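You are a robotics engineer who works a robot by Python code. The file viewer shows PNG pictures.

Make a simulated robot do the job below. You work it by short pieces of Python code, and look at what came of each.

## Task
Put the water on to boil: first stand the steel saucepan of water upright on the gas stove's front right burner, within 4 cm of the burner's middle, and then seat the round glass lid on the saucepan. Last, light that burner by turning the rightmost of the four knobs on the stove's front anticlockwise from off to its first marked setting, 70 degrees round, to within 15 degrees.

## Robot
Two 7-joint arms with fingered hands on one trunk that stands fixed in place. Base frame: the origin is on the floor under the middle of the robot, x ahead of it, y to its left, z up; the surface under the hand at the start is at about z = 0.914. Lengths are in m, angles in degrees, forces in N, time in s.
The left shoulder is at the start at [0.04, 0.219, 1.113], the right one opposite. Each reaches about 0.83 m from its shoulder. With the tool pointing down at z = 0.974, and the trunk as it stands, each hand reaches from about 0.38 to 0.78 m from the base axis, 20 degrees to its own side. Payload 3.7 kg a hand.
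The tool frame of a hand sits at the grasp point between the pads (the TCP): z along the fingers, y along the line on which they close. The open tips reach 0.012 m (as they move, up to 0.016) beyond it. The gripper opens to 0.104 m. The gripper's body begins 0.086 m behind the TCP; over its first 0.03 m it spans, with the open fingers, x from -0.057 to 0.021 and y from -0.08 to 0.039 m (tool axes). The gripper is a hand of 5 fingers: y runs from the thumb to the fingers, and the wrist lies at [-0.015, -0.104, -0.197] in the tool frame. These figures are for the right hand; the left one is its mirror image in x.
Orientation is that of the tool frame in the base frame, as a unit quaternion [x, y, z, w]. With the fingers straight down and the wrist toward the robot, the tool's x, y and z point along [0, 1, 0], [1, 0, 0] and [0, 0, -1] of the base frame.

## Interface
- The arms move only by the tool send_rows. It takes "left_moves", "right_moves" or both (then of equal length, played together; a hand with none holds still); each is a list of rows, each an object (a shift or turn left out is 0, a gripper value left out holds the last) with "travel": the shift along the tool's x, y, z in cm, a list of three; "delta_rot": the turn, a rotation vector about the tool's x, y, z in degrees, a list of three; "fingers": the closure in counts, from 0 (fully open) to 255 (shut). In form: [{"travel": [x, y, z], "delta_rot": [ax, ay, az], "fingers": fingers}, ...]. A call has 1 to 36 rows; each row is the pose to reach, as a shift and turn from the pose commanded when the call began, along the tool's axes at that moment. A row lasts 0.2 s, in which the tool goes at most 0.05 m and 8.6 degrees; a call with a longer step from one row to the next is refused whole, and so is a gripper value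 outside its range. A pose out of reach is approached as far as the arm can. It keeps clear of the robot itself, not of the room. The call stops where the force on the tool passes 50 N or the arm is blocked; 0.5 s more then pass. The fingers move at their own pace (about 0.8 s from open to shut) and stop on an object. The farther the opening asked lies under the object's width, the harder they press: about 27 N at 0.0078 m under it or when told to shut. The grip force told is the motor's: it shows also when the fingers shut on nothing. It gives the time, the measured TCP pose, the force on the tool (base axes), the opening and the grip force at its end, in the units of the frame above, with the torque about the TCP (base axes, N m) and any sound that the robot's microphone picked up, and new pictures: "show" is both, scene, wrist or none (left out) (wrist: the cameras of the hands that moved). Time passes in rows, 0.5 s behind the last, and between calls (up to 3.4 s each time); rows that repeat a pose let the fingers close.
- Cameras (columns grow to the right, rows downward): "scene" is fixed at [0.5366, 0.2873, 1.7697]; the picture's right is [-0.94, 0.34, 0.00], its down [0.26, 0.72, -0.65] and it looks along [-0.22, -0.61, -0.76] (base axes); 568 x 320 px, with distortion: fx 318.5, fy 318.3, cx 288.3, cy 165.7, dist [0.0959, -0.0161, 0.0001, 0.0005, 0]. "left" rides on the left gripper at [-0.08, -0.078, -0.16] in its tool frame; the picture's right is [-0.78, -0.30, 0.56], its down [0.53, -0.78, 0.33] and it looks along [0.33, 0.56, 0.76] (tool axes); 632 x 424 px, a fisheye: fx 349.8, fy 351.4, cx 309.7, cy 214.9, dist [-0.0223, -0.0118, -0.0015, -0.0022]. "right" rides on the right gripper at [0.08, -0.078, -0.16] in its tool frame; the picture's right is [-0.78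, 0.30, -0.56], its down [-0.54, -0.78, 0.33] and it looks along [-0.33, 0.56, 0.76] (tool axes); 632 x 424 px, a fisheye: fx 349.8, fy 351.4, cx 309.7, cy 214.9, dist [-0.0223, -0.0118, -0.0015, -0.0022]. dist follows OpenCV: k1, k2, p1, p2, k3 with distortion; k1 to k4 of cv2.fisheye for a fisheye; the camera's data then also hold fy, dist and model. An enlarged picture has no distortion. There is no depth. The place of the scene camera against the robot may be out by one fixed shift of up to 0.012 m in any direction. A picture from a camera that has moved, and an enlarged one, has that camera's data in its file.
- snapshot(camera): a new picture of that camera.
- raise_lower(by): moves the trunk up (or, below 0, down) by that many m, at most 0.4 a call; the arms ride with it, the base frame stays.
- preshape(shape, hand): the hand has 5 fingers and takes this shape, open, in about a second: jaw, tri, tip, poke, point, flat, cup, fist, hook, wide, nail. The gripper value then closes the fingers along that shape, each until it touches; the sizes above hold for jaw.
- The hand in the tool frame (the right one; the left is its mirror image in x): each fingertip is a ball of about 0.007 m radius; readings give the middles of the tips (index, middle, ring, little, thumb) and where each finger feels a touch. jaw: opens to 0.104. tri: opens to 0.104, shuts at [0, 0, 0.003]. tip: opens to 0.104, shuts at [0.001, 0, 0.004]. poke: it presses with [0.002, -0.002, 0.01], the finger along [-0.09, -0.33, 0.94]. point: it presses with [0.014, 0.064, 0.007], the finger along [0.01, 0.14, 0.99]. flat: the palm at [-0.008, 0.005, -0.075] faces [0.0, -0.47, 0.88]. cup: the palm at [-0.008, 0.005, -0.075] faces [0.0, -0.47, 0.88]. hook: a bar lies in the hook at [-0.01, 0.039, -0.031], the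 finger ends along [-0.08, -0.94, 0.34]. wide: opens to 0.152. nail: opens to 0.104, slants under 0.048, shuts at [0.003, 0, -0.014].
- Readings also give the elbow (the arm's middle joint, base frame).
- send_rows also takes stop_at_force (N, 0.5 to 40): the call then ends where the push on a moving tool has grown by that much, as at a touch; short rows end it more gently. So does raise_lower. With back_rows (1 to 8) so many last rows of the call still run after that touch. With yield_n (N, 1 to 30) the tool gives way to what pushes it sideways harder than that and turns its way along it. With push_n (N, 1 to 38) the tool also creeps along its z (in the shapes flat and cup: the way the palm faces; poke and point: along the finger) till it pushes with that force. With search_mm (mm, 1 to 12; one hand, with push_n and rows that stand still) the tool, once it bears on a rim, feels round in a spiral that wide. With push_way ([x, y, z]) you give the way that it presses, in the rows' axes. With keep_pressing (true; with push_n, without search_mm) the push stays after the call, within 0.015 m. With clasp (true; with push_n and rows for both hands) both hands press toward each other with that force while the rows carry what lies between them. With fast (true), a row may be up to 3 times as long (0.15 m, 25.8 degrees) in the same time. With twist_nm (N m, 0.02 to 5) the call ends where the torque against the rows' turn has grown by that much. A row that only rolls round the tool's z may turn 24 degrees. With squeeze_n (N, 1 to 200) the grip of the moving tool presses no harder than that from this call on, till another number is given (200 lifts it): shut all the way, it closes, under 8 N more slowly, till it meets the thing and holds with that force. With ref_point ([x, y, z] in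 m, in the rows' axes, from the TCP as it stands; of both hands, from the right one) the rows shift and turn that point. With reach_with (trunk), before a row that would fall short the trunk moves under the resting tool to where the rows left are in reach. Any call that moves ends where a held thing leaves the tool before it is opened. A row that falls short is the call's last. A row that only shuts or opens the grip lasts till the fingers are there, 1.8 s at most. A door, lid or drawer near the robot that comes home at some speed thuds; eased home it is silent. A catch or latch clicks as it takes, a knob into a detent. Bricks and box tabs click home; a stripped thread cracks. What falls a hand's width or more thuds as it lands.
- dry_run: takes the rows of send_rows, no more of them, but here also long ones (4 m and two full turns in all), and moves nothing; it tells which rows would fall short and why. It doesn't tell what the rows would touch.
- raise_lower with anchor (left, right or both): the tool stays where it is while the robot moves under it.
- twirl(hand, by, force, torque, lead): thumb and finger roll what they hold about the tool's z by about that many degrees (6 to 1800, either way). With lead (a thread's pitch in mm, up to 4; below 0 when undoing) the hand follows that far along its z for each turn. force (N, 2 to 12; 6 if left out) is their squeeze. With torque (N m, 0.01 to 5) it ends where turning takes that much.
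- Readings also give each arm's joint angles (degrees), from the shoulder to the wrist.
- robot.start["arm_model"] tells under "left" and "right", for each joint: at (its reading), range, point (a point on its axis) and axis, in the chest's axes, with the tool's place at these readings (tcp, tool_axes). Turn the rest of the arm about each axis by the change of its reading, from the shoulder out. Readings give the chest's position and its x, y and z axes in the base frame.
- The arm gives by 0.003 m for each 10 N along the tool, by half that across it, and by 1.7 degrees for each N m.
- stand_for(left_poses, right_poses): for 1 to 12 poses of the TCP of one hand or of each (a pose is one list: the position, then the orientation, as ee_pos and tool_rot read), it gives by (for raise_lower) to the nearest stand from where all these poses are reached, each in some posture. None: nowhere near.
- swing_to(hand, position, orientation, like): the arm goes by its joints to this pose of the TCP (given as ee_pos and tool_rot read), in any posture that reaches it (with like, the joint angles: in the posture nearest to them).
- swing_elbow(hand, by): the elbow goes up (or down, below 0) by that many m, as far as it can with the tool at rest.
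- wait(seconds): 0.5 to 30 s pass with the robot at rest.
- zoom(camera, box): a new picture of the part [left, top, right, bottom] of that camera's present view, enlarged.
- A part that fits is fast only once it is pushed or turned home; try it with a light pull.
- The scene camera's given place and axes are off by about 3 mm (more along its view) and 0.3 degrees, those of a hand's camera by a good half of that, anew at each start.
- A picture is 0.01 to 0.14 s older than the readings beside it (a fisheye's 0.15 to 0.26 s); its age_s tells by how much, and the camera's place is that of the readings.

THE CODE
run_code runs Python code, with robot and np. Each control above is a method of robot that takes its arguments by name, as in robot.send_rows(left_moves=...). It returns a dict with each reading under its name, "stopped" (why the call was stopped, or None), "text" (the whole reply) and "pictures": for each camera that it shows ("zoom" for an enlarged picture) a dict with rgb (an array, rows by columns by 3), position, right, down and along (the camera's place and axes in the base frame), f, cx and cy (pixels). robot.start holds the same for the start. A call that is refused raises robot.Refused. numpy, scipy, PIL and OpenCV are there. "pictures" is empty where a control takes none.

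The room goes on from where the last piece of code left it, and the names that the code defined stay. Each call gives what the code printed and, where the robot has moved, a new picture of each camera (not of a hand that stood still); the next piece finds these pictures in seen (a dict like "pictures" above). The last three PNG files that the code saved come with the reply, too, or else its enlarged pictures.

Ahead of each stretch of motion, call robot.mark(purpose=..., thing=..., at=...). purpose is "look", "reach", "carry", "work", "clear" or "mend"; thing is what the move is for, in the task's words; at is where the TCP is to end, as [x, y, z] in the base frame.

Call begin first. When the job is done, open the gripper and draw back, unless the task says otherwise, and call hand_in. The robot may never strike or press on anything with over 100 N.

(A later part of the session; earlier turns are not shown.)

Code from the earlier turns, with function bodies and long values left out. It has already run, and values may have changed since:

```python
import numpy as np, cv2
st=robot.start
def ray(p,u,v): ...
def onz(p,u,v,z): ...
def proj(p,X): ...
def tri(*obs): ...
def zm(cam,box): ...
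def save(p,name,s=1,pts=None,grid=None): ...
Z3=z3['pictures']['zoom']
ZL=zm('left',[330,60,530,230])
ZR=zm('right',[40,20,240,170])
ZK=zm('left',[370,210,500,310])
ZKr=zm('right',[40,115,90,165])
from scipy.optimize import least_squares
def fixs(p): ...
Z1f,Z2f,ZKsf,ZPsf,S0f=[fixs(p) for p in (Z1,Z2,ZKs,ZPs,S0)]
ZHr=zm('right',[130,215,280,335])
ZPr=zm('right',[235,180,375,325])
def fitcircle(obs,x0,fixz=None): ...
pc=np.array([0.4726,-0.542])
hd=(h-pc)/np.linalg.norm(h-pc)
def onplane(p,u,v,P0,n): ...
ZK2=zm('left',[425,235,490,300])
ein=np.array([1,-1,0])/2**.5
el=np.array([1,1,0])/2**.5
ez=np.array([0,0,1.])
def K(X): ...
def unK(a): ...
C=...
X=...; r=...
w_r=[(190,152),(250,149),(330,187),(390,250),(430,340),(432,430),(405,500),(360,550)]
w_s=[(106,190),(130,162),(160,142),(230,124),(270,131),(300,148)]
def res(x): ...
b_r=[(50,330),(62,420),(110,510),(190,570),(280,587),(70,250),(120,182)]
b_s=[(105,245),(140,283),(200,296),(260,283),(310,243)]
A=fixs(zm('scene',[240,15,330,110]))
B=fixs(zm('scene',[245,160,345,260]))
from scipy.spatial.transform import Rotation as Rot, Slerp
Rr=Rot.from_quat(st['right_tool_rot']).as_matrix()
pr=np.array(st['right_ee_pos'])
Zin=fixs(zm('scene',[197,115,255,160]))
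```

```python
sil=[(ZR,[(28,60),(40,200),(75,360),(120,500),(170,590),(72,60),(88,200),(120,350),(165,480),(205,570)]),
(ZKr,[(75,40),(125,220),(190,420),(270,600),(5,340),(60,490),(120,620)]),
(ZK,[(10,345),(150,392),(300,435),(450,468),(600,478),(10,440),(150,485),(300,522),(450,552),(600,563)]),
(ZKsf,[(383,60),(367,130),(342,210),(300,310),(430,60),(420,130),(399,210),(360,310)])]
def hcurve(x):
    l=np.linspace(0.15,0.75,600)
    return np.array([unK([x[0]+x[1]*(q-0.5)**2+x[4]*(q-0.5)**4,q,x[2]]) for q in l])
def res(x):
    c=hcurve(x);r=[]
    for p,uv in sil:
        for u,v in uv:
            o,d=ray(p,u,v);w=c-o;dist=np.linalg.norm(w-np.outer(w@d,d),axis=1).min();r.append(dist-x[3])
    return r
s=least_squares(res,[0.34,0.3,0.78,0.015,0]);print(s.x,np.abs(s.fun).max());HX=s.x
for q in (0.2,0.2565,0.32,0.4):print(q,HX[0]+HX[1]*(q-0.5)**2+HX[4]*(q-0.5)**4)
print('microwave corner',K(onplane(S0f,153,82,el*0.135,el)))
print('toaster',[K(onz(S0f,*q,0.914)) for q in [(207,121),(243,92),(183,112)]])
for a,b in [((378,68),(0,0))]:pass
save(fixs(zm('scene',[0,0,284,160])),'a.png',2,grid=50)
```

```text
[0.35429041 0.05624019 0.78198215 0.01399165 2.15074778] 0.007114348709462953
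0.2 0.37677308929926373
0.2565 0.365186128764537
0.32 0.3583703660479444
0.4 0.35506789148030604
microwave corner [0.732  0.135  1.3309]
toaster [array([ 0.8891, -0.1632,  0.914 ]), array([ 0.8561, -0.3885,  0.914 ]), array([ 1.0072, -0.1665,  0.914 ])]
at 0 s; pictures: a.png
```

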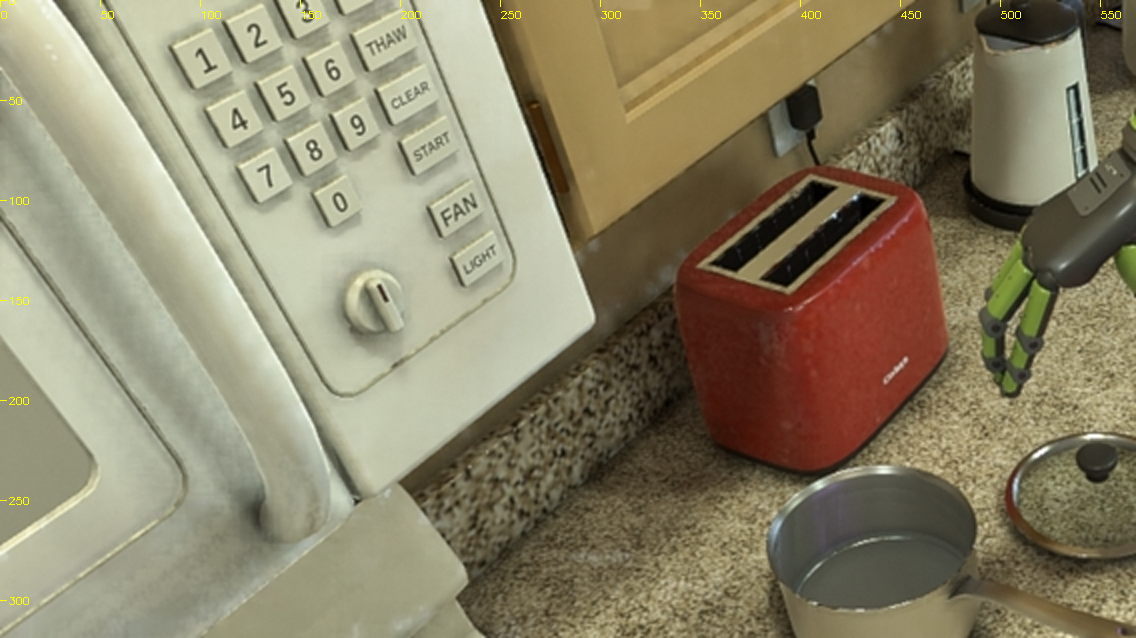

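```python
robot.mark(purpose='reach',thing='steel saucepan',at=[0.36,-0.37,0.97])
r=robot.preshape(shape='hook',hand='right');print(r['text'])
robot.mark(purpose='reach',thing='rightmost knob',at=[0.40,-0.04,0.88])
r=robot.preshape(shape='tri',hand='left');print(r['text'])
A=fixs(zm('scene',[235,15,325,110]));save(A,'a.png',2,grid=50)
```

```text
time_s: 1.6
left_ee_pos: [0.422, -0.0581, 1.1356]
left_tool_rot: [0.707, 0.707, 0.0, 0.0]
left_contact_force: [-0.3, 0.2, 0.0]
left_wrist_torque: [-0.01, 0.03, 0.01]
left_finger_gap: 0.1039
left_grasp_force: 0.0
left_shape: jaw
left_fingertips: [[-0.0058, 0.0578, 0.0028], [0.0113, 0.0591, 0.0036], [0.0278, 0.0601, 0.0004], [0.0434, 0.0573, -0.0183], [-0.0001, -0.0589, 0.0018]]
left_joint angles: [106.1, 4.2, -64.4, 95.6, 69.7, -114.4, 82.3]
left_elbow: [0.3461, 0.2237, 1.2102]
right_ee_pos: [0.3141, -0.4201, 1.2285]
right_tool_rot: [0.708, 0.707, 0.0, -0.002]
right_contact_force: [-0.6, -0.9, 0.0]
right_wrist_torque: [0.02, -0.03, 0.02]
right_finger_gap: 0.04
right_grasp_force: 0.1
right_shape: hook
right_fingertips: [[0.0085, 0.0334, -0.0164], [-0.011, 0.039, -0.0095], [-0.0294, 0.0339, -0.0126], [-0.0468, 0.0249, -0.0285], [0.0479, 0.0489, -0.0423]]
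right_joint angles: [28.2, 114.9, 16.6, 102.0, 115.5, -91.3, 17.9]
right_elbow: [-0.0069, -0.5059, 1.2416]
trunk travel left (down, up): [-0.35, 0.121]
chest position: [0.0006, -0.0024, 1.1125]
chest axes: [[1.0, 0.0, -0.0007], [0.0, 1.0, 0.0022], [0.0007, -0.0022, 1.0]]
time_s: 2.5
left_ee_pos: [0.422, -0.058, 1.1356]
left_tool_rot: [0.707, 0.707, 0.0, 0.0]
left_contact_force: [-0.2, -0.3, 0.7]
left_wrist_torque: [-0.02, -0.01, -0.02]
left_finger_gap: 0.1023
left_grasp_force: 0.0
left_shape: tri
left_fingertips: [[-0.0081, 0.0579, 0.0029], [0.0089, 0.059, 0.004], [0.0252, -0.0073, -0.0498], [0.0368, -0.0086, -0.0546], [-0.0001, -0.0589, 0.0018]]
left_joint angles: [106.1, 4.2, -64.4, 95.6, 69.7, -114.4, 82.3]
left_elbow: [0.3461, 0.2237, 1.2102]
right_ee_pos: [0.3142, -0.4201, 1.2284]
right_tool_rot: [0.708, 0.707, 0.0, -0.002]
right_contact_force: [-0.8, -0.2, -0.7]
right_wrist_torque: [0.02, 0.01, 0.01]
right_finger_gap: 0.04
right_grasp_force: 0.0
right_shape: hook
right_fingertips: [[0.0075, 0.0332, -0.016], [-0.0111, 0.037, -0.0097], [-0.0277, 0.0316, -0.0148], [-0.0461, 0.0207, -0.0302], [0.0486, 0.0484, -0.0405]]
right_joint angles: [28.2, 114.9, 16.6, 102.0, 115.5, -91.3, 17.9]
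right_elbow: [-0.0069, -0.5059, 1.2416]
trunk travel left (down, up): [-0.35, 0.121]
chest position: [0.0006, -0.0024, 1.1125]
chest axes: [[1.0, 0.0, -0.0007], [0.0, 1.0, 0.0022], [0.0007, -0.0022, 1.0]]
at 2 s; pictures: scene, right, a.png
```

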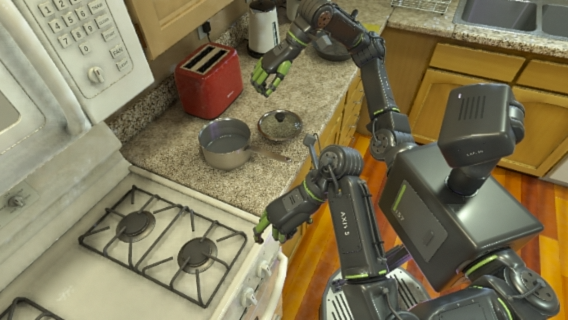

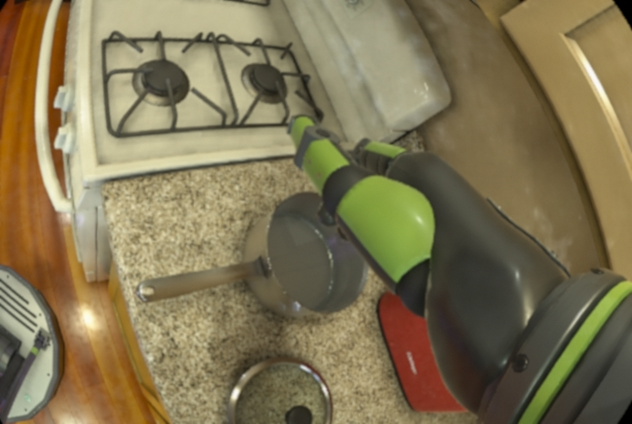

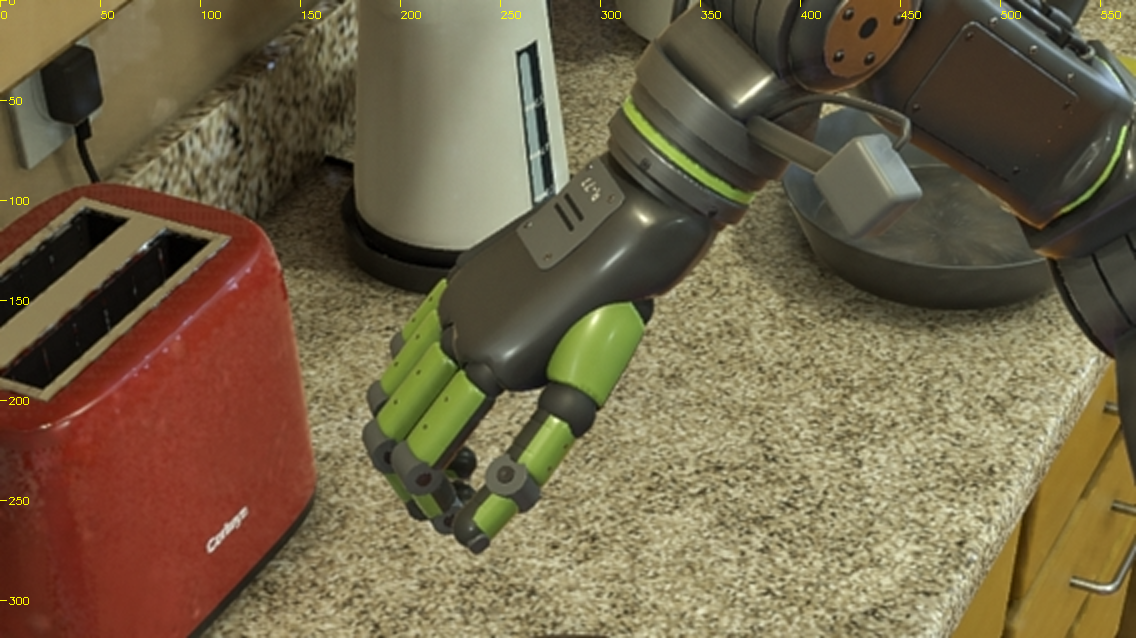

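```python
Rr=Rot.from_quat(r['right_tool_rot']).as_matrix();pr=np.array(r['right_ee_pos'])
Ar=zm('right',[270,95,470,315]);save(Ar,'a.png',1,grid=50)
tips=np.array(r['right_fingertips'])
save(A,'b.png',2,pts=[pr+Rr@t for t in tips]+[pr+Rr@np.array([x,0.039,-0.031]) for x in np.linspace(-0.06,0.08,15)]+[pr+Rr@np.array([x,0.003,-0.064]) for x in np.linspace(-0.06,0.08,15)])
save(Ar,'c.png',1,pts=[pr+Rr@t for t in tips]+[pr+Rr@np.array([x,0.039,-0.031]) for x in np.linspace(-0.06,0.08,15)]+[pr+Rr@np.array([x,0.003,-0.064]) for x in np.linspace(-0.06,0.08,15)])
```

```text
at 2 s; pictures: a.png, b.png, c.png
```

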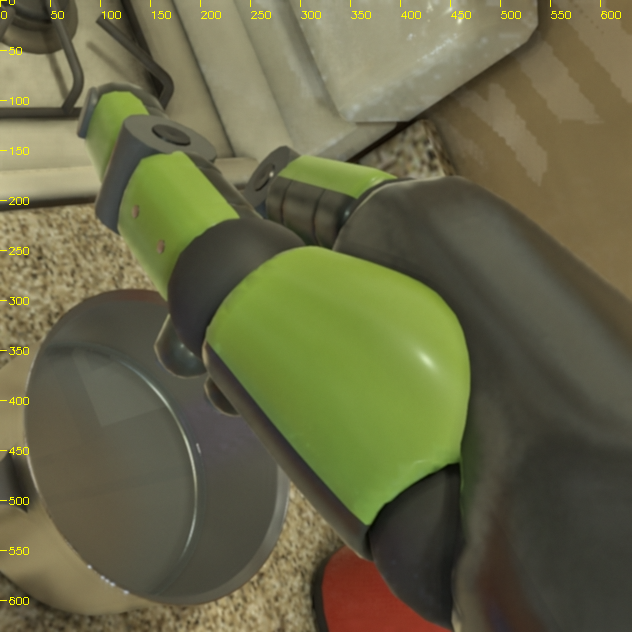

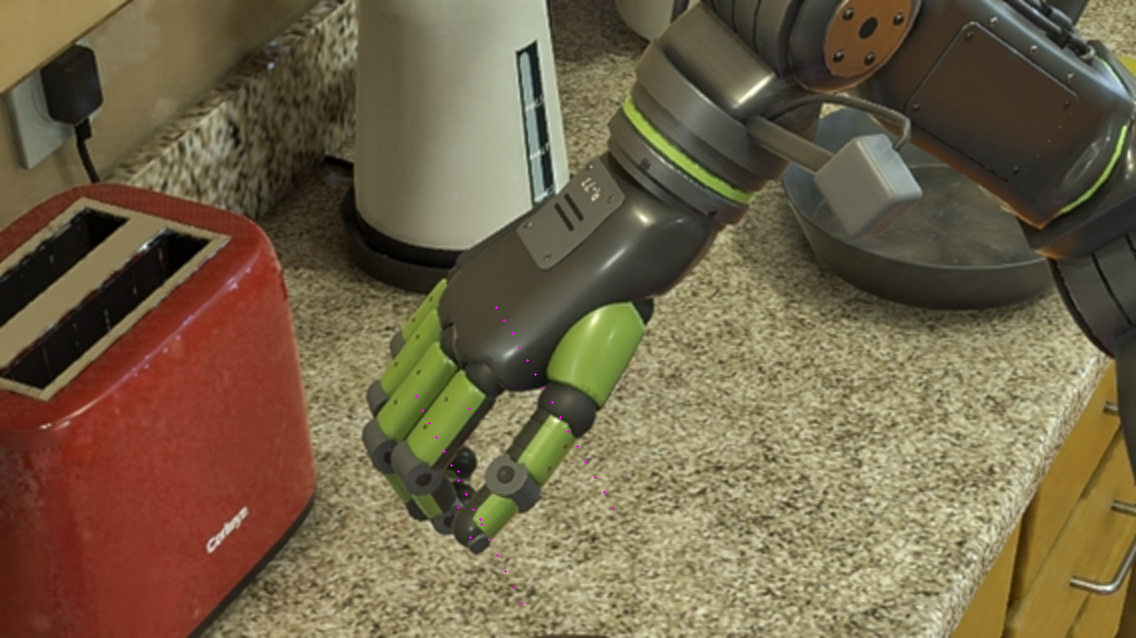

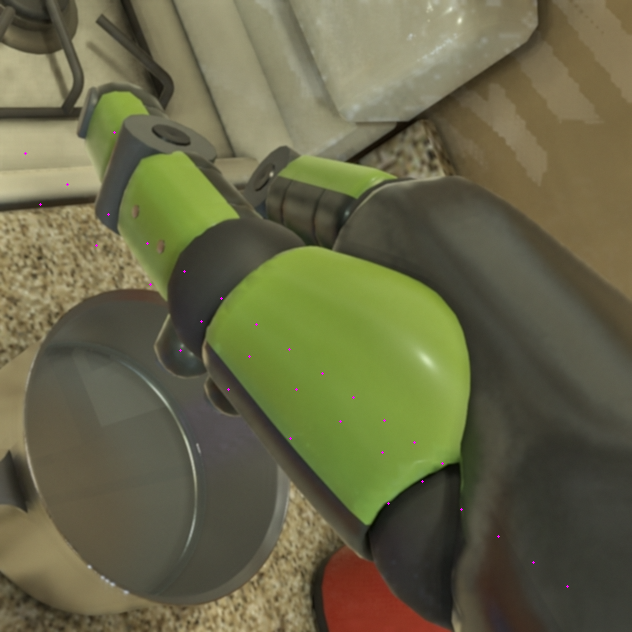

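```python
def T(X): return (Rr.T@(np.array(X)-pr)).round(4)
print('tip proj',proj(A,pr+Rr@tips[4])*2,proj(Ar,pr+Rr@tips[4]))
for n,a,b in [('IP screw',(505,474),(171,134)),('MCP ball',(567,406),(245,292)),('idx PIP',(423,479),(264,180)),('base ball',(632,305),(452,545)),('nail',(480,544),(86,112)),('thenar',(597,350),(340,380))]:
    X,e=tri((A,a[0]/2,a[1]/2),(Ar,*b));print(n,T(X),e)
```

```text
tip proj [[469.66820521 536.85972836]] [[114.26974633 132.23803567]]
IP screw [ 0.0458  0.0328 -0.0628] [0.0001, 0.0001]
MCP ball [ 0.0303  0.0031 -0.0748] [0.0001, 0.0001]
idx PIP [ 0.018   0.0569 -0.0475] [0.0, 0.0]
base ball [ 0.0089 -0.03   -0.0973] [0.0, 0.0]
nail [ 0.0556  0.0465 -0.0418] [0.0001, 0.0001]
thenar [ 0.0214 -0.0121 -0.0891] [0.0007, 0.0007]
at 2 s; pictures: none, as the robot has not moved
```

```python
AM=st['arm_model']
def fk(side,q,rd=None):
    m=AM[side];R=np.eye(3);t=np.zeros(3);P=[]
    for i in range(7):
        p=np.array(m['point'][i]);a=np.array(m['axis'][i]);a=a/np.linalg.norm(a)
        P.append(R@p+t)
        Ri=Rot.from_rotvec(a*np.radians(q[i]-m['at'][i])).as_matrix()
        t=t+R@(p-Ri@p);R=R@Ri
    rd=rd or st
    Cx=np.array(rd['chest axes']).T;cp=np.array(rd['chest position'])
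    return cp+Cx@(R@np.array(m['tcp'])+t),Cx@R@np.array(m['tool_axes']).T,[cp+Cx@p for p in P]
print(fk('right',st['right_joint angles'])[:2],fk('left',st['left_joint angles'])[:2])
def ik(side,p,R,q0,w=0.002):
    rg=np.array(AM[side]['range']);q0=np.clip(q0,rg[:,0]+.01,rg[:,1]-.01)
    def f(q):
        pp,RR,_=fk(side,q)
        return np.r_[(pp-p)*100,Rot.from_matrix(RR@R.T).as_rotvec()*20,w*(q-q0)]
    s=least_squares(f,q0,bounds=(rg[:,0],rg[:,1]));return s.x,np.linalg.norm(s.fun[:6])
def ortho(R): return Rot.from_matrix(R).as_matrix()
cmd={s:(np.array(r[s+'_ee_pos']),Rot.from_quat(r[s+'_tool_rot']).as_matrix()) for s in('left','right')}
def mkrows(side,poses,fingers=None,base=None):
    p0,R0=base or cmd[side];rows=[]
    for i,(p,R) in enumerate(poses):
        d={'travel':[float(x) for x in R0.T@(p-p0)*100],'delta_rot':[float(x) for x in np.degrees(Rot.from_matrix(R0.T@R).as_rotvec())]}
        if fingers is not None:
            f=fingers[i] if hasattr(fingers,'__len__') else fingers
            if f is not None:d['fingers']=int(round(f))
        rows.append(d)
    return rows
from scipy.interpolate import PchipInterpolator,CubicSpline
def path(way,n=None,vmax=0.04,wmax=7.0,ease=True):
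    # smooth path through waypoints [(p,R),...], first = start
    P=np.array([w[0] for w in way]);R0=way[0][1]
    Rs=Rot.from_matrix(np.array([w[1] for w in way]))
    seg=[max(np.linalg.norm(P[i+1]-P[i])/vmax,np.degrees((Rs[i].inv()*Rs[i+1]).magnitude())/wmax,1e-3) for i in range(len(way)-1)]
    s=np.r_[0,np.cumsum(seg)];L=s[-1]
    fp=PchipInterpolator(s,P);sl=Slerp(s,Rs)
    if n is None:n=max(2,int(np.ceil(L*(1.3 if ease else 1))))
    u=np.linspace(0,1,400);v=np.clip(np.minimum(u,1-u)/0.22,0.02,1) if ease else np.ones(400)
    c=np.r_[0,np.cumsum((v[1:]+v[:-1])/2)];c/=c[-1]
    ss=np.clip(np.interp(np.arange(1,n+1)/n,u,c)*L,0,L)
    return [(fp(x),sl(x).as_matrix()) for x in ss]
def steps(side,poses):
    pp=[cmd[side]]+poses
    return max(np.linalg.norm(a[0]-b[0]) for a,b in zip(pp,pp[1:])),max(np.degrees(Rot.from_matrix(a[1].T@b[1]).magnitude()) for a,b in zip(pp,pp[1:]))
hd3=np.array([*hd,0.]);hn=np.array([hd[1],-hd[0],0])
al=np.radians(9)
xw=hd3*np.cos(al)+ez*np.sin(al);nw=-(ez*np.cos(al)-hd3*np.sin(al));tw=np.cross(nw,xw)
ct,sn=0.809,0.588
Rg=ortho(np.stack([xw,ct*tw-sn*nw,sn*tw+ct*nw],1))
hp=np.array([*pc,0])+hd3*0.191+ez*(1.0073+0.002)
pg=hp-(0.03*xw-0.031*tw-0.0515*nw)
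print('grasp',pg,Rg)
q=np.array(r['right_joint angles'])
for pp in path([cmd['right'],(pg+ez*0.07,Rg),(pg,Rg)],n=8):
    q,e=ik('right',*pp,q);P=fk('right',q)[2];print(q.round(0),round(e,3),'elbow',K(P[3]),'wrist',K(P[5]))
qg=q
ka=np.cos(np.radians(15))*ein-np.sin(np.radians(15))*ez;ku=np.sin(np.radians(15))*ein+np.cos(np.radians(15))*ez
kf=unK([0.3948,0.2565,0.854])
Rk1=np.stack([ku,-el,ka],1);Rk2=np.stack([-ku,el,ka],1)
for Rk in (Rk1,Rk2):
    q=np.array(r['left_joint angles']);print()
    ps=path([cmd['left'],(kf-ka*0.09,Rk)],n=8)+[(kf,Rk)]+[(kf,Rk@Rot.from_euler('z',-a,degrees=True).as_matrix()) for a in (25,50,75)]
    for pp in ps:
        q,e=ik('left',*pp,q);P=fk('left',q)[2];print(q.round(0),round(e,3),'elbow',P[3].round(3),'wrist',P[5].round(3))
    print(robot.dry_run(left_moves=mkrows('left',ps))['text'])
```

```text
(array([ 0.31313206, -0.41740162,  1.22999609]), array([[ 4.64218853e-04,  1.00000038e+00,  9.66395455e-05],
       [ 1.00000690e+00, -4.67987654e-04, -1.54263169e-03],
       [-1.54258652e-03,  9.73588771e-05, -1.00000750e+00]])) (array([ 0.42134563, -0.0553439 ,  1.13678493]), array([[ 2.76680904e-04,  1.00000030e+00,  4.30678390e-04],
       [ 1.00000797e+00, -2.79871883e-04, -1.03908976e-03],
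       [-1.03891007e-03,  4.31316221e-04, -1.00000834e+00]]))
grasp [ 0.38185203 -0.39560709  0.95374102] [[-0.66298134  0.6613283   0.35085698]
 [ 0.73210928  0.47480282  0.48844477]
 [ 0.15643447  0.58069542 -0.79894999]]
[ 30. 112.  16. 103. 114. -90.  17.] 0.0 elbow [ 0.3595 -0.3645  1.2287] wrist [ 0.4616 -0.1621  1.4151]
[ 36.  99.  13. 106. 109. -90.  15.] 0.001 elbow [ 0.3916 -0.3598  1.1701] wrist [ 0.4777 -0.1709  1.3776]
[ 30.  77.  29. 110.  99. -98.  12.] 0.001 elbow [ 0.4355 -0.3149  1.0692] wrist [ 0.4992 -0.1816  1.3229]
[ 23.  62.  38. 112.  95. -98.   2.] 0.0 elbow [ 0.4339 -0.2819  0.9944] wrist [ 0.5225 -0.1921  1.2595]
[ 18.  50.  44. 111.  96. -98. -12.] 0.0 elbow [ 0.4124 -0.2545  0.9338] wrist [ 0.5467 -0.2022  1.1895]
[ 14.  40.  47. 107.  99. -98. -27.] 0.0 elbow [ 0.3839 -0.2316  0.8902] wrist [ 0.57   -0.2115  1.1162]
[  9.  35.  48. 106.  96. -98. -34.] 0.0 elbow [ 0.3563 -0.2269  0.8661] wrist [ 0.57   -0.2115  1.0667]
[  7.  33.  48. 106.  95. -98. -37.] 0.0 elbow [ 0.3464 -0.2252  0.8588] wrist [ 0.57   -0.2115  1.0484]

[ 105.    5.  -66.  101.   67. -112.   80.] 0.0 elbow [0.344 0.231 1.203] wrist [ 0.305 -0.038  1.314]
[ 102.   11.  -72.  115.   57. -103.   73.] 0.0 elbow [0.347 0.26  1.185] wrist [ 0.273 -0.015  1.256]
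[ 98.  18. -81. 129.  40. -90.  64.] 0.001 elbow [0.344 0.299 1.16 ] wrist [0.251 0.022 1.182]
[ 93.  27. -93. 138.  18. -74.  53.] 0.001 elbow [0.331 0.345 1.128] wrist [0.247 0.065 1.111]
[  87.   37. -104.  138.   -5.  -50.   42.] 0.001 elbow [0.305 0.393 1.096] wrist [0.263 0.107 1.045]
[  79.   44. -107.  131.  -27.  -24.   35.] 0.001 elbow [0.275 0.427 1.062] wrist [0.294 0.143 0.99 ]
[ 65.  47. -95. 121. -37.   2.  23.] 0.002 elbow [0.247 0.44  1.016] wrist [0.328 0.165 0.953]
[ 62.  47. -92. 118. -38.  10.  18.] 0.001 elbow [0.242 0.439 1.004] wrist [0.341 0.17  0.943]
[ 61.  32. -89.  99. -37.  14.  17.] 0.0 elbow [0.284 0.37  0.978] wrist [0.403 0.108 0.92 ]
[ 41.  30. -70.  96. -26.  19.  13.] 0.001 elbow [0.233 0.359 0.903] wrist [0.392 0.114 0.876]
[ 26.  23. -56.  94. -16.  21.  13.] 0.0 elbow [0.18 0.33 0.85] wrist [0.369 0.105 0.837]
[ 13.  15. -45.  94.  -8.  20.  14.] 0.0 elbow [0.124 0.286 0.814] wrist [0.337 0.084 0.811]
every row is in reach
left fingertips at the last pose, as now bent (base frame): [[0.456, -0.125, 0.906], [0.469, -0.115, 0.911], [0.444, -0.044, 0.867], [0.449, -0.033, 0.87], [0.462, -0.077, 0.799]]

[ 104.    5.  -65.  100.   68. -113.   87.] 0.0 elbow [0.346 0.231 1.197] wrist [ 0.311 -0.034  1.317]
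[  97.   10.  -65.  112.   60. -111.  101.] 0.0 elbow [0.352 0.255 1.16 ] wrist [ 0.292 -0.011  1.269]
[  89.   14.  -69.  124.   48. -109.  116.] 0.0 elbow [0.352 0.277 1.112] wrist [0.269 0.012 1.206]
[  80.   17.  -76.  133.   31. -108.  129.] 0.001 elbow [0.345 0.293 1.062] wrist [0.246 0.028 1.138]
[  71.   19.  -85.  136.   10. -106.  142.] 0.001 elbow [0.329 0.304 1.012] wrist [0.224 0.036 1.067]
[  62.   20.  -96.  134.  -12. -105.  156.] 0.001 elbow [0.306 0.31  0.966] wrist [0.205 0.036 0.995]
[  54.   20. -103.  129.  -28. -104.  168.] 0.0 elbow [0.285 0.309 0.932] wrist [0.192 0.03  0.934]
[  52.   20. -104.  126.  -33. -103.  172.] 0.0 elbow [0.276 0.307 0.92 ] wrist [0.188 0.027 0.914]
[ 50.  10. -97. 107. -30. -92. 172.] 0.0 elbow [0.28  0.257 0.908] wrist [ 0.249 -0.034  0.891]
[ 38.   8. -78. 110. -21. -90. 172.] 0.0 elbow [0.237 0.244 0.865] wrist [ 0.26  -0.04   0.935]
[ 28.   2. -60. 112. -11. -90. 172.] 0.0 elbow [0.197 0.214 0.837] wrist [ 0.283 -0.032  0.973]
[ 20.  -6. -43. 112.  -0. -92. 172.] 0.0 elbow [0.162 0.17  0.824] wrist [ 0.314 -0.01   0.999]
every row is in reach
left fingertips at the last pose, as now bent (base frame): [[0.468, -0.073, 0.802], [0.457, -0.084, 0.797], [0.408, -0.081, 0.869], [0.396, -0.085, 0.869], [0.461, -0.119, 0.909]]
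at 2 s; pictures: scene
```

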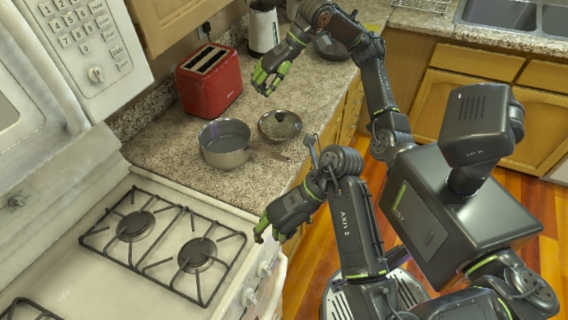

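```python
def ike(side,p,R,q0,ezz):
    rg=np.array(AM[side]['range']);q0=np.clip(q0,rg[:,0]+.01,rg[:,1]-.01)
    def f(q):
        pp,RR,P=fk(side,q)
        return np.r_[(pp-p)*100,Rot.from_matrix(RR@R.T).as_rotvec()*20,(P[3][2]-ezz)*10,0.0005*(q-q0)]
    s=least_squares(f,q0,bounds=(rg[:,0],rg[:,1]));return s.x,np.linalg.norm(s.fun[:6])
for zz in (0.9,1.0,1.05,1.1,1.15,1.2):
    q,e=ike('right',pg,Rg,qg,zz);P=fk('right',q)[2];print(q.round(0),round(e,3),'elbow',K(P[3]),'wrist',K(P[5]))
bc=np.array([0.641,-0.192,0.943]);pan0=np.array([*pc,0.914])
def panpose(c,yaw):
    Rz=Rot.from_euler('z',yaw,degrees=True).as_matrix()
    return c+Rz@(pg-pan0),Rz@Rg
print('end')
for yaw in (-20,-35,-45):
  for zz in (0.95,1.05,1.15):
    q,e=ike('right',*panpose(bc,yaw),qg,zz);P=fk('right',q)[2];print(yaw,q.round(0),round(e,3),'elbow',K(P[3]),'wrist',K(P[5]))
print(robot.dry_run(right_moves=mkrows('right',path([cmd['right'],(pg+ez*0.07,Rg),(pg,Rg)],n=8)))['text'])
```

```text
[ -9.  45.  44. 106. 109. -79. -41.] 0.0 elbow [ 0.3354 -0.3068  0.9   ] wrist [ 0.57   -0.2115  1.0484]
[-38.  62.  48. 106. 132. -57. -55.] 0.0 elbow [ 0.3358 -0.3815  0.9999] wrist [ 0.57   -0.2115  1.0484]
[-57.  69.  57. 106. 146. -50. -65.] 0.0 elbow [ 0.3411 -0.3952  1.0498] wrist [ 0.57   -0.2115  1.0484]
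[-66.  71.  62. 106. 151. -48. -69.] 0.019 elbow [ 0.3439 -0.3972  1.0681] wrist [ 0.5703 -0.2114  1.0485]
[-66.  71.  62. 105. 151. -48. -69.] 0.049 elbow [ 0.3443 -0.397   1.0683] wrist [ 0.5706 -0.2112  1.0486]
[-66.  71.  62. 105. 151. -48. -69.] 0.079 elbow [ 0.3447 -0.3968  1.0685] wrist [ 0.571  -0.211   1.0486]
end
-20 [ 53.  26. -48. 105.  20. -56.  47.] 0.0 elbow [ 0.4431 -0.0446  0.9498] wrist [0.3949 0.2153 1.0774]
-20 [ 76.  36. -78. 105.  19. -48.  74.] 0.0 elbow [ 0.4876 -0.0618  1.0498] wrist [0.3949 0.2153 1.0773]
-20 [  99.   35. -108.  105.   13.  -42.  103.] 0.001 elbow [ 0.49   -0.0528  1.1497] wrist [0.3949 0.2153 1.0773]
-35 [ 56.  16. -49.  95.   3. -65.  56.] 0.0 elbow [0.4198 0.0085 0.9499] wrist [0.375  0.269  1.0774]
-35 [ 77.  25. -79.  95.  11. -62.  83.] 0.0 elbow [ 0.4706 -0.0071  1.0498] wrist [0.375  0.269  1.0773]
-35 [  98.   24. -108.   95.   17.  -57.  106.] 0.0 elbow [0.4715 0.0015 1.1498] wrist [0.375  0.269  1.0773]
-45 [ 56.   8. -47.  86.  -7. -69.  59.] 0.0 elbow [0.3958 0.0439 0.9499] wrist [0.3699 0.3069 1.0774]
-45 [ 77.  19. -79.  86.   8. -69.  86.] 0.0 elbow [0.4539 0.0271 1.0498] wrist [0.3699 0.3069 1.0773]
-45 [  98.   17. -108.   86.   21.  -63.  108.] 0.0 elbow [0.454  0.0352 1.1498] wrist [0.3699 0.3069 1.0773]
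every row is in reach
right fingertips at the last pose, as now bent (base frame): [[0.392, -0.381, 0.988], [0.41, -0.39, 0.983], [0.415, -0.408, 0.981], [0.415, -0.433, 0.984], [0.366, -0.356, 1.023]]
at 2 s; pictures: scene
```

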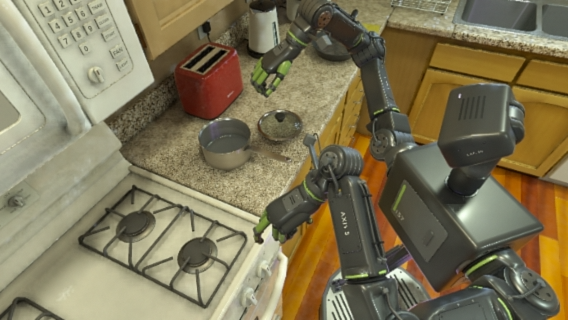

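```python
st_hi={'chest axes':st['chest axes'],'chest position':np.array(st['chest position'])+ez*0.11}
_fk=fk
CUR=[st_hi]
def fk(side,q,rd=None): return _fk(side,q,rd or CUR[0])
def edgeclear(P):
    # clearance of forearm/upper arm centre line from counter+stove block (in>0.43,z<0.925)
    m=9
    for a,b in ((P[1],P[3]),(P[3],P[5])):
        for u in np.linspace(0,1,20):
            k=K(a+(b-a)*u);e=0.463 if k[1]<0.12 else 0.43
            m=min(m,np.hypot(max(e-k[0],0),max(k[2]-0.92,0)))
    return round(m,3)
q=np.array(r['right_joint angles'])
for k in range(1,6):
    CUR[0]={'chest axes':st['chest axes'],'chest position':np.array(st['chest position'])+ez*0.022*k}
    q,e=ik('right',*cmd['right'],q)
print(q.round(0))
ps=path([cmd['right'],(pg+ez*0.07,Rg),(pg,Rg)],n=8)+path([(pg,Rg),(pg+ez*0.07,Rg),panpose(bc+ez*0.04,-35),panpose(bc,-35)],n=10)
for pp in ps:
    q,e=ik('right',*pp,q);P=fk('right',q)[2];print(q.round(0),round(e,3),'elbow',K(P[3]),'wrist',K(P[5]),edgeclear(P))
q=np.array(r['left_joint angles']);print()
q,e=ik('left',*cmd['left'],q)
ps=path([cmd['left'],(kf-ka*0.09,Rk1)],n=8)+[(kf,Rk1)]+[(kf,Rk1@Rot.from_euler('z',-a,degrees=True).as_matrix()) for a in (25,50,75)]
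for pp in ps:
    q,e=ik('left',*pp,q);P=fk('left',q)[2];print(q.round(0),round(e,3),'elbow',K(P[3]),'wrist',K(P[5]),'tcp',K(pp[0]))
```

```text
[ 59. 109. -23. 120. 106. -82.  21.]
[ 62. 110. -28. 120. 107. -77.  19.] 0.0 elbow [ 0.3403 -0.3959  1.2855] wrist [ 0.4616 -0.1621  1.4151] 0.385
[ 67. 112. -41. 121. 110. -64.  10.] 0.001 elbow [ 0.3284 -0.4038  1.2794] wrist [ 0.4777 -0.1709  1.3776] 0.384
[ 71. 113. -57. 121. 116. -50.  -6.] 0.001 elbow [ 0.3219 -0.4091  1.2686] wrist [ 0.4992 -0.1816  1.3229] 0.375
[ 78. 112. -75. 118. 128. -40. -29.] 0.001 elbow [ 0.3257 -0.4096  1.2489] wrist [ 0.5225 -0.1921  1.2595] 0.336
[ 89. 110. -96. 112. 146. -38. -58.] 0.002 elbow [ 0.337  -0.4049  1.222 ] wrist [ 0.5468 -0.2022  1.1895] 0.269
[ 103.  106. -120.  103.  164.  -44.  -86.] 0.002 elbow [ 0.3542 -0.3933  1.1969] wrist [ 0.57   -0.2115  1.1162] 0.196
[ 120.  106. -141.   99.  164.  -44.  -92.] 0.001 elbow [ 0.3586 -0.3865  1.1706] wrist [ 0.57   -0.2115  1.0666] 0.147
[ 125.  107. -147.   98.  164.  -43.  -94.] 0.219 elbow [ 0.3594 -0.3844  1.1632] wrist [ 0.5684 -0.2116  1.0509] 0.131
[ 122.  107. -141.  100.  162.  -44.  -90.] 0.0 elbow [ 0.3559 -0.3874  1.1661] wrist [ 0.57   -0.2115  1.0694] 0.149
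[ 117.  109. -128.  103.  155.  -46.  -78.] 0.001 elbow [ 0.3468 -0.3943  1.1715] wrist [ 0.57   -0.2115  1.1181] 0.198
[ 115.  108. -128.  110.  153.  -34.  -74.] 0.0 elbow [ 0.3488 -0.3938  1.1753] wrist [ 0.5469 -0.1848  1.1184] 0.198
[ 116.   97. -135.  118.  157.  -10.  -73.] 0.001 elbow [ 0.3939 -0.3634  1.1987] wrist [ 0.5147 -0.1082  1.1184] 0.198
[ 103.   75. -127.  121.  155.   18.  -60.] 0.001 elbow [ 0.4649 -0.2734  1.2326] wrist [ 0.4783 -0.0034  1.1183] 0.198
[ 107.   48. -134.  114.  164.   39.  -49.] 0.003 elbow [ 0.4963 -0.1333  1.2762] wrist [0.4415 0.1078 1.1181] 0.199
[ 112.   22. -147.  102.  164.   47.  -23.] 1.836 elbow [ 0.4589 -0.0034  1.3215] wrist [0.4254 0.1915 1.1047] 0.185
[  29.  -20.   -8.   93.  164.   50. -172.] 1.374 elbow [0.2171 0.0649 0.9719] wrist [0.3664 0.271  1.1181] 0.186
[  27.  -20.   -7.   90.  164.   47. -172.] 0.641 elbow [0.212  0.0617 0.9688] wrist [0.3678 0.2737 1.0988] 0.177
[  27.  -12.  -16.   89.  164.   45. -160.] 0.594 elbow [0.2457 0.0343 0.9564] wrist [0.3681 0.2727 1.0761] 0.155

[  94.    8.  -76.  111.   57. -106.   88.] 0.0 elbow [0.0784 0.4241 1.2508] wrist [0.2422 0.1889 1.314 ] tcp [0.338  0.2573 1.1238]
[ 93.  12. -86. 122.  43. -98.  82.] 0.0 elbow [0.0616 0.4384 1.2404] wrist [0.2043 0.1824 1.2556] tcp [0.3337 0.2572 1.0892]
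[  91.   17. -100.  131.   21.  -86.   75.] 0.001 elbow [0.0379 0.4549 1.2259] wrist [0.1621 0.1926 1.1825] tcp [0.3287 0.2571 1.0478]
[  89.   23. -116.  133.   -5.  -72.   68.] 0.001 elbow [0.0088 0.4701 1.2073] wrist [0.1292 0.2204 1.1108] tcp [0.3236 0.2569 1.0064]
[  86.   28. -128.  128.  -34.  -56.   66.] 0.001 elbow [-0.0199  0.4807  1.1913] wrist [0.1099 0.2616 1.0453] tcp [0.3186 0.2568 0.9651]
[  86.   29. -137.  117.  -65.  -44.   75.] 0.001 elbow [-0.0263  0.4823  1.1863] wrist [0.1065 0.3093 0.99  ] tcp [0.3135 0.2567 0.9237]
[  87.   23. -147.  106.  -90.  -45.   87.] 0.001 elbow [1.1000e-03 4.7250e-01 1.1933e+00] wrist [0.1158 0.3486 0.9533] tcp [0.3093 0.2565 0.8891]
[  86.   23. -147.  102.  -98.  -44.   90.] 0.0 elbow [0.0022 0.4713 1.1873] wrist [0.1213 0.361  0.9428] tcp [0.3079 0.2565 0.8773]
[  82.   10. -144.   82. -100.  -44.  103.] 0.001 elbow [0.0612 0.4322 1.1634] wrist [0.2082 0.361  0.9195] tcp [0.3948 0.2565 0.854 ]
[  73.   11. -141.   76.  -99.  -58.  119.] 0.001 elbow [0.048  0.4272 1.119 ] wrist [0.1964 0.3575 0.8755] tcp [0.3948 0.2565 0.854 ]
[  65.   11. -136.   71.  -95.  -68.  134.] 0.0 elbow [0.0349 0.4138 1.076 ] wrist [0.1861 0.3351 0.8371] tcp [0.3948 0.2565 0.854 ]
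[  57.   11. -129.   69.  -89.  -75.  146.] 0.0 elbow [0.023  0.3953 1.04  ] wrist [0.1792 0.298  0.8113] tcp [0.3948 0.2565 0.854 ]
at 2 s; pictures: none, as the robot has not moved
```

```python
for dz in (0.08,0.115):
  CUR[0]={'chest axes':st['chest axes'],'chest position':np.array(st['chest position'])+ez*dz}
  for zz in (0.97,1.02,1.07):
    q,e=ike('right',pg,Rg,qg,zz);P=fk('right',q)[2];print('dz',dz,q.round(0),round(e,3),'elbow',K(P[3]),edgeclear(P))
    q1,e=ik('right',pg+ez*0.07,Rg,q);print('  hover',q1.round(0),K(fk('right',q1)[2][3]))
    out=[]
    for pp in path([(pg,Rg),(pg+ez*0.07,Rg),panpose(bc+ez*0.04,-35),panpose(bc,-35)],n=16):
        q,e=ik('right',*pp,q);P=fk('right',q)[2];out.append((round(e,2),edgeclear(P)))
    print('  end',q.round(0),K(P[3]),max(o[0] for o in out),[float(o[1]) for o in out])
```

```text
dz 0.08 [-16.  42.  38. 100. 110. -73. -55.] 0.0 elbow [ 0.3072 -0.316   0.9699] 0.093
  hover [-15.  48.  43. 105. 113. -74. -44.] [ 0.3302 -0.3263  0.9942]
  end [ 32.  -6. -21.  91. -11. -52.  25.] [0.2829 0.0296 0.935 ] 0.0 [0.097, 0.111, 0.126, 0.128, 0.129, 0.127, 0.113, 0.097, 0.097, 0.11, 0.129, 0.132, 0.136, 0.138, 0.134, 0.132]
dz 0.08 [-27.  52.  35. 100. 123. -61. -62.] 0.0 elbow [ 0.3169 -0.3573  1.0199] 0.116
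  hover [-28.  57.  43. 105. 124. -62. -51.] [ 0.3313 -0.3651  1.0439]
  end [ 35.   0. -28.  91. -10. -53.  34.] [0.3153 0.0158 0.9417] 0.0 [0.121, 0.138, 0.156, 0.159, 0.164, 0.175, 0.158, 0.099, 0.081, 0.089, 0.106, 0.124, 0.13, 0.13, 0.122, 0.119]
dz 0.08 [-38.  61.  34. 100. 137. -52. -71.] 0.0 elbow [ 0.3306 -0.3799  1.0699] 0.128
  hover [-42.  64.  47. 105. 135. -55. -59.] [ 0.3354 -0.3852  1.0881]
  end [-66. 147.  40. 104. 164.  35. -30.] [ 0.4784 -0.0604  1.2902] 10.19 [0.136, 0.161, 0.182, 0.185, 0.19, 0.198, 0.198, 0.198, 0.198, 0.196, 0.19, 0.202, 0.206, 0.203, 0.196, 0.193]
dz 0.115 [ -9.  33.  40.  97. 102. -82. -58.] 0.0 elbow [ 0.2944 -0.2751  0.97  ] 0.094
  hover [ -8.  38.  43. 103. 104. -82. -47.] [ 0.3177 -0.2864  0.9885]
  end [ 26. -17.  -8.  89. -12. -43.   9.] [0.2204 0.0467 0.9644] 0.0 [0.099, 0.112, 0.126, 0.128, 0.129, 0.127, 0.124, 0.125, 0.134, 0.15, 0.154, 0.163, 0.176, 0.177, 0.164, 0.16]
dz 0.115 [-21.  45.  33.  97. 117. -66. -64.] 0.0 elbow [ 0.3048 -0.3339  1.0199] 0.116
  hover [-22.  50.  39. 103. 118. -67. -53.] [ 0.3202 -0.3462  1.0435]
  end [ 28.  -8. -18.  89. -13. -45.  22.] [0.2623 0.0247 0.9602] 0.0 [0.122, 0.138, 0.158, 0.16, 0.162, 0.162, 0.146, 0.122, 0.118, 0.13, 0.148, 0.15, 0.157, 0.158, 0.151, 0.149]
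dz 0.115 [-30.  55.  29.  97. 131. -56. -72.] 0.0 elbow [ 0.3211 -0.3654  1.0699] 0.128
  hover [-34.  59.  40. 103. 131. -57. -61.] [ 0.328  -0.3757  1.0937]
  end [  27.   -9.  -18.   88.  164.   45. -156.] [0.2567 0.0269 0.9598] 3.01 [0.136, 0.162, 0.185, 0.188, 0.192, 0.198, 0.198, 0.198, 0.198, 0.198, 0.187, 0.178, 0.188, 0.184, 0.162, 0.152]
at 2 s; pictures: none, as the robot has not moved
```

```python
CUR[0]=st
qh,e=ike('right',pg+ez*0.07,Rg,qg,0.99);print(qh.round(1),e)
q0=np.array(r['right_joint angles'])
for u in np.linspace(0,1,9):
    p,R,P=fk('right',q0+(qh-q0)*u);print(K(p),'elbow',K(P[3]),'wrist',K(P[5]),edgeclear(P))
```

```text
[-26.1  62.8  51.7 106.9 124.9 -65.8 -39.3] 8.899295990878533e-05
[ 0.5163 -0.0734  1.2295] elbow [ 0.3504 -0.363   1.2444] wrist [ 0.4534 -0.1576  1.427 ] 0.325
[ 0.5219 -0.043   1.2013] elbow [ 0.379  -0.3533  1.2194] wrist [ 0.4826 -0.1439  1.3971] 0.303
[ 0.5249 -0.0185  1.1733] elbow [ 0.4006 -0.3458  1.1889] wrist [ 0.5087 -0.1358  1.3631] 0.274
[ 5.2660e-01 -1.0000e-04  1.1462e+00] elbow [ 0.4141 -0.3411  1.1546] wrist [ 0.5315 -0.1336  1.3258] 0.24
[0.5285 0.012  1.1204] elbow [ 0.4192 -0.3395  1.1182] wrist [ 0.5502 -0.1373  1.2857] 0.203
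[0.5314 0.0175 1.0957] elbow [ 0.4155 -0.3413  1.0817] wrist [ 0.5642 -0.147   1.2438] 0.169
[0.536  0.016  1.0716] elbow [ 0.4032 -0.3464  1.047 ] wrist [ 0.5727 -0.1628  1.201 ] 0.14
[0.5423 0.0072 1.0477] elbow [ 0.3827 -0.3542  1.0158] wrist [ 0.5748 -0.1844  1.1587] 0.125
[ 0.5497 -0.0097  1.0237] elbow [ 0.3548 -0.3642  0.9899] wrist [ 0.57   -0.2115  1.1184] 0.116
at 2 s; pictures: none, as the robot has not moved
```

```python
def quat(R): return [float(x) for x in Rot.from_matrix(R).as_quat()]
def L3(p): return [round(float(x),4) for x in p]
def show(r,side,full=False):
    p=np.array(r[side+'_ee_pos']);R=Rot.from_quat(r[side+'_tool_rot']).as_matrix()
    print(side,'t',r['time_s'],'stopped',r['stopped'],'pos',p,'K',K(p),'err mm',((p-cmd[side][0])*1000).round(1),'deg',np.degrees(Rot.from_matrix(cmd[side][1].T@R).as_rotvec()).round(1))
    print('  F',r[side+'_contact_force'],'T',r[side+'_wrist_torque'],'gap',r[side+'_finger_gap'],'grip',r[side+'_grasp_force'],'q',r[side+'_joint angles'],'elbowK',K(r[side+'_elbow']))
    if full:print(r['text'])
robot.mark(purpose='reach',thing='steel saucepan',at=L3(pg))
r=robot.swing_to(hand='right',position=L3(pg+ez*0.07),orientation=quat(Rg),like=[float(x) for x in qh])
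cmd['right']=(pg+ez*0.07,Rg);show(r,'right',True)
```

```text
right t 5.9 stopped None pos [ 0.3824 -0.3956  1.0231] K [ 0.5501 -0.0093  1.0231] err mm [ 0.5  0.  -0.6] deg [0.1 0.2 0.2]
  F [-0.1, -0.9, -0.1] T [-0.01, 0.0, 0.01] gap 0.04 grip 0.1 q [-30.3, 64.2, 53.8, 107.4, 127.0, -63.7, -40.1] elbowK [ 0.3552 -0.3695  0.9997]
time_s: 5.9
left_ee_pos: [0.4221, -0.058, 1.1356]
left_tool_rot: [0.707, 0.707, 0.0, 0.0]
left_contact_force: [0.2, 0.2, -0.4]
left_wrist_torque: [0.02, 0.01, -0.01]
left_finger_gap: 0.1023
left_grasp_force: 0.0
left_shape: tri
left_fingertips: [[-0.0081, 0.0579, 0.0029], [0.0089, 0.059, 0.004], [0.0248, -0.0072, -0.0555], [0.0357, -0.0072, -0.0608], [0.0003, -0.0597, 0.0021]]
left_joint angles: [106.0, 4.3, -64.4, 95.8, 69.7, -114.4, 82.4]
left_elbow: [0.3424, 0.2261, 1.2083]
right_ee_pos: [0.3824, -0.3956, 1.0231]
right_tool_rot: [0.408, 0.857, 0.312, 0.054]
right_contact_force: [-0.1, -0.9, -0.1]
right_wrist_torque: [-0.01, 0.0, 0.01]
right_finger_gap: 0.04
right_grasp_force: 0.1
right_shape: hook
right_fingertips: [[0.0075, 0.0332, -0.016], [-0.0111, 0.037, -0.0097], [-0.0277, 0.0316, -0.0148], [-0.0461, 0.0207, -0.0302], [0.0486, 0.0484, -0.0405]]
right_joint angles: [-30.3, 64.2, 53.8, 107.4, 127.0, -63.7, -40.1]
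right_elbow: [-0.0101, -0.5124, 0.9997]
trunk travel left (down, up): [-0.35, 0.121]
chest position: [0.0017, -0.0027, 1.1128]
chest axes: [[1.0, 0.0, -0.0008], [0.0, 1.0, 0.0024], [0.0008, -0.0024, 1.0]]
at 6 s; pictures: scene, right
```

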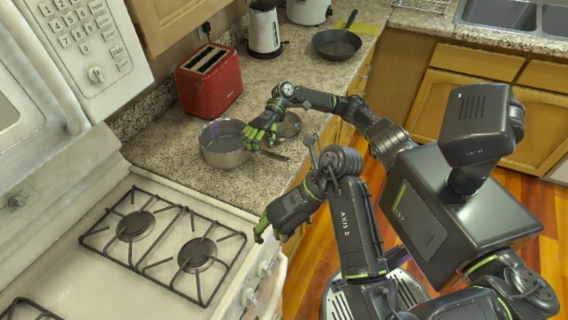

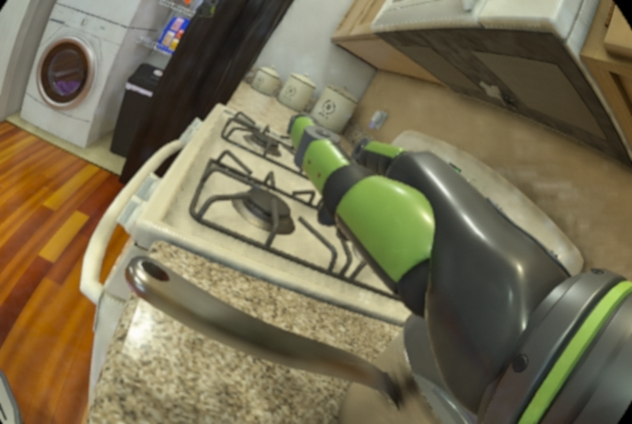

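```python
R1=seen['right']
ZH2=zm('right',[115,200,435,424])
print('hole',tri((R1,153,270),(ZHr,110,363)))
prof=[(0.102,0.9953),(0.109,0.9962),(0.12,0.9977),(0.13,0.9983),(0.152,0.9982),(0.173,0.9986),(0.194,1.0004),(0.215,1.0038),(0.235,1.0077),(0.258,1.013)]
P0=np.array([*pc,0])
pts=[P0+hd3*s+ez*(z+dz) for s,z in prof for dz in (-0.007,0,0.007)]+[P0+ez*1.009+0.0884*np.array([np.cos(a),np.sin(a),0]) for a in np.linspace(0,6.28,80)]
save(ZH2,'a.png',2,pts=pts,grid=50)
```

```text
hole (array([ 0.3085, -0.3608,  1.0166]), [0.0, 0.0])
at 6 s; pictures: a.png
```

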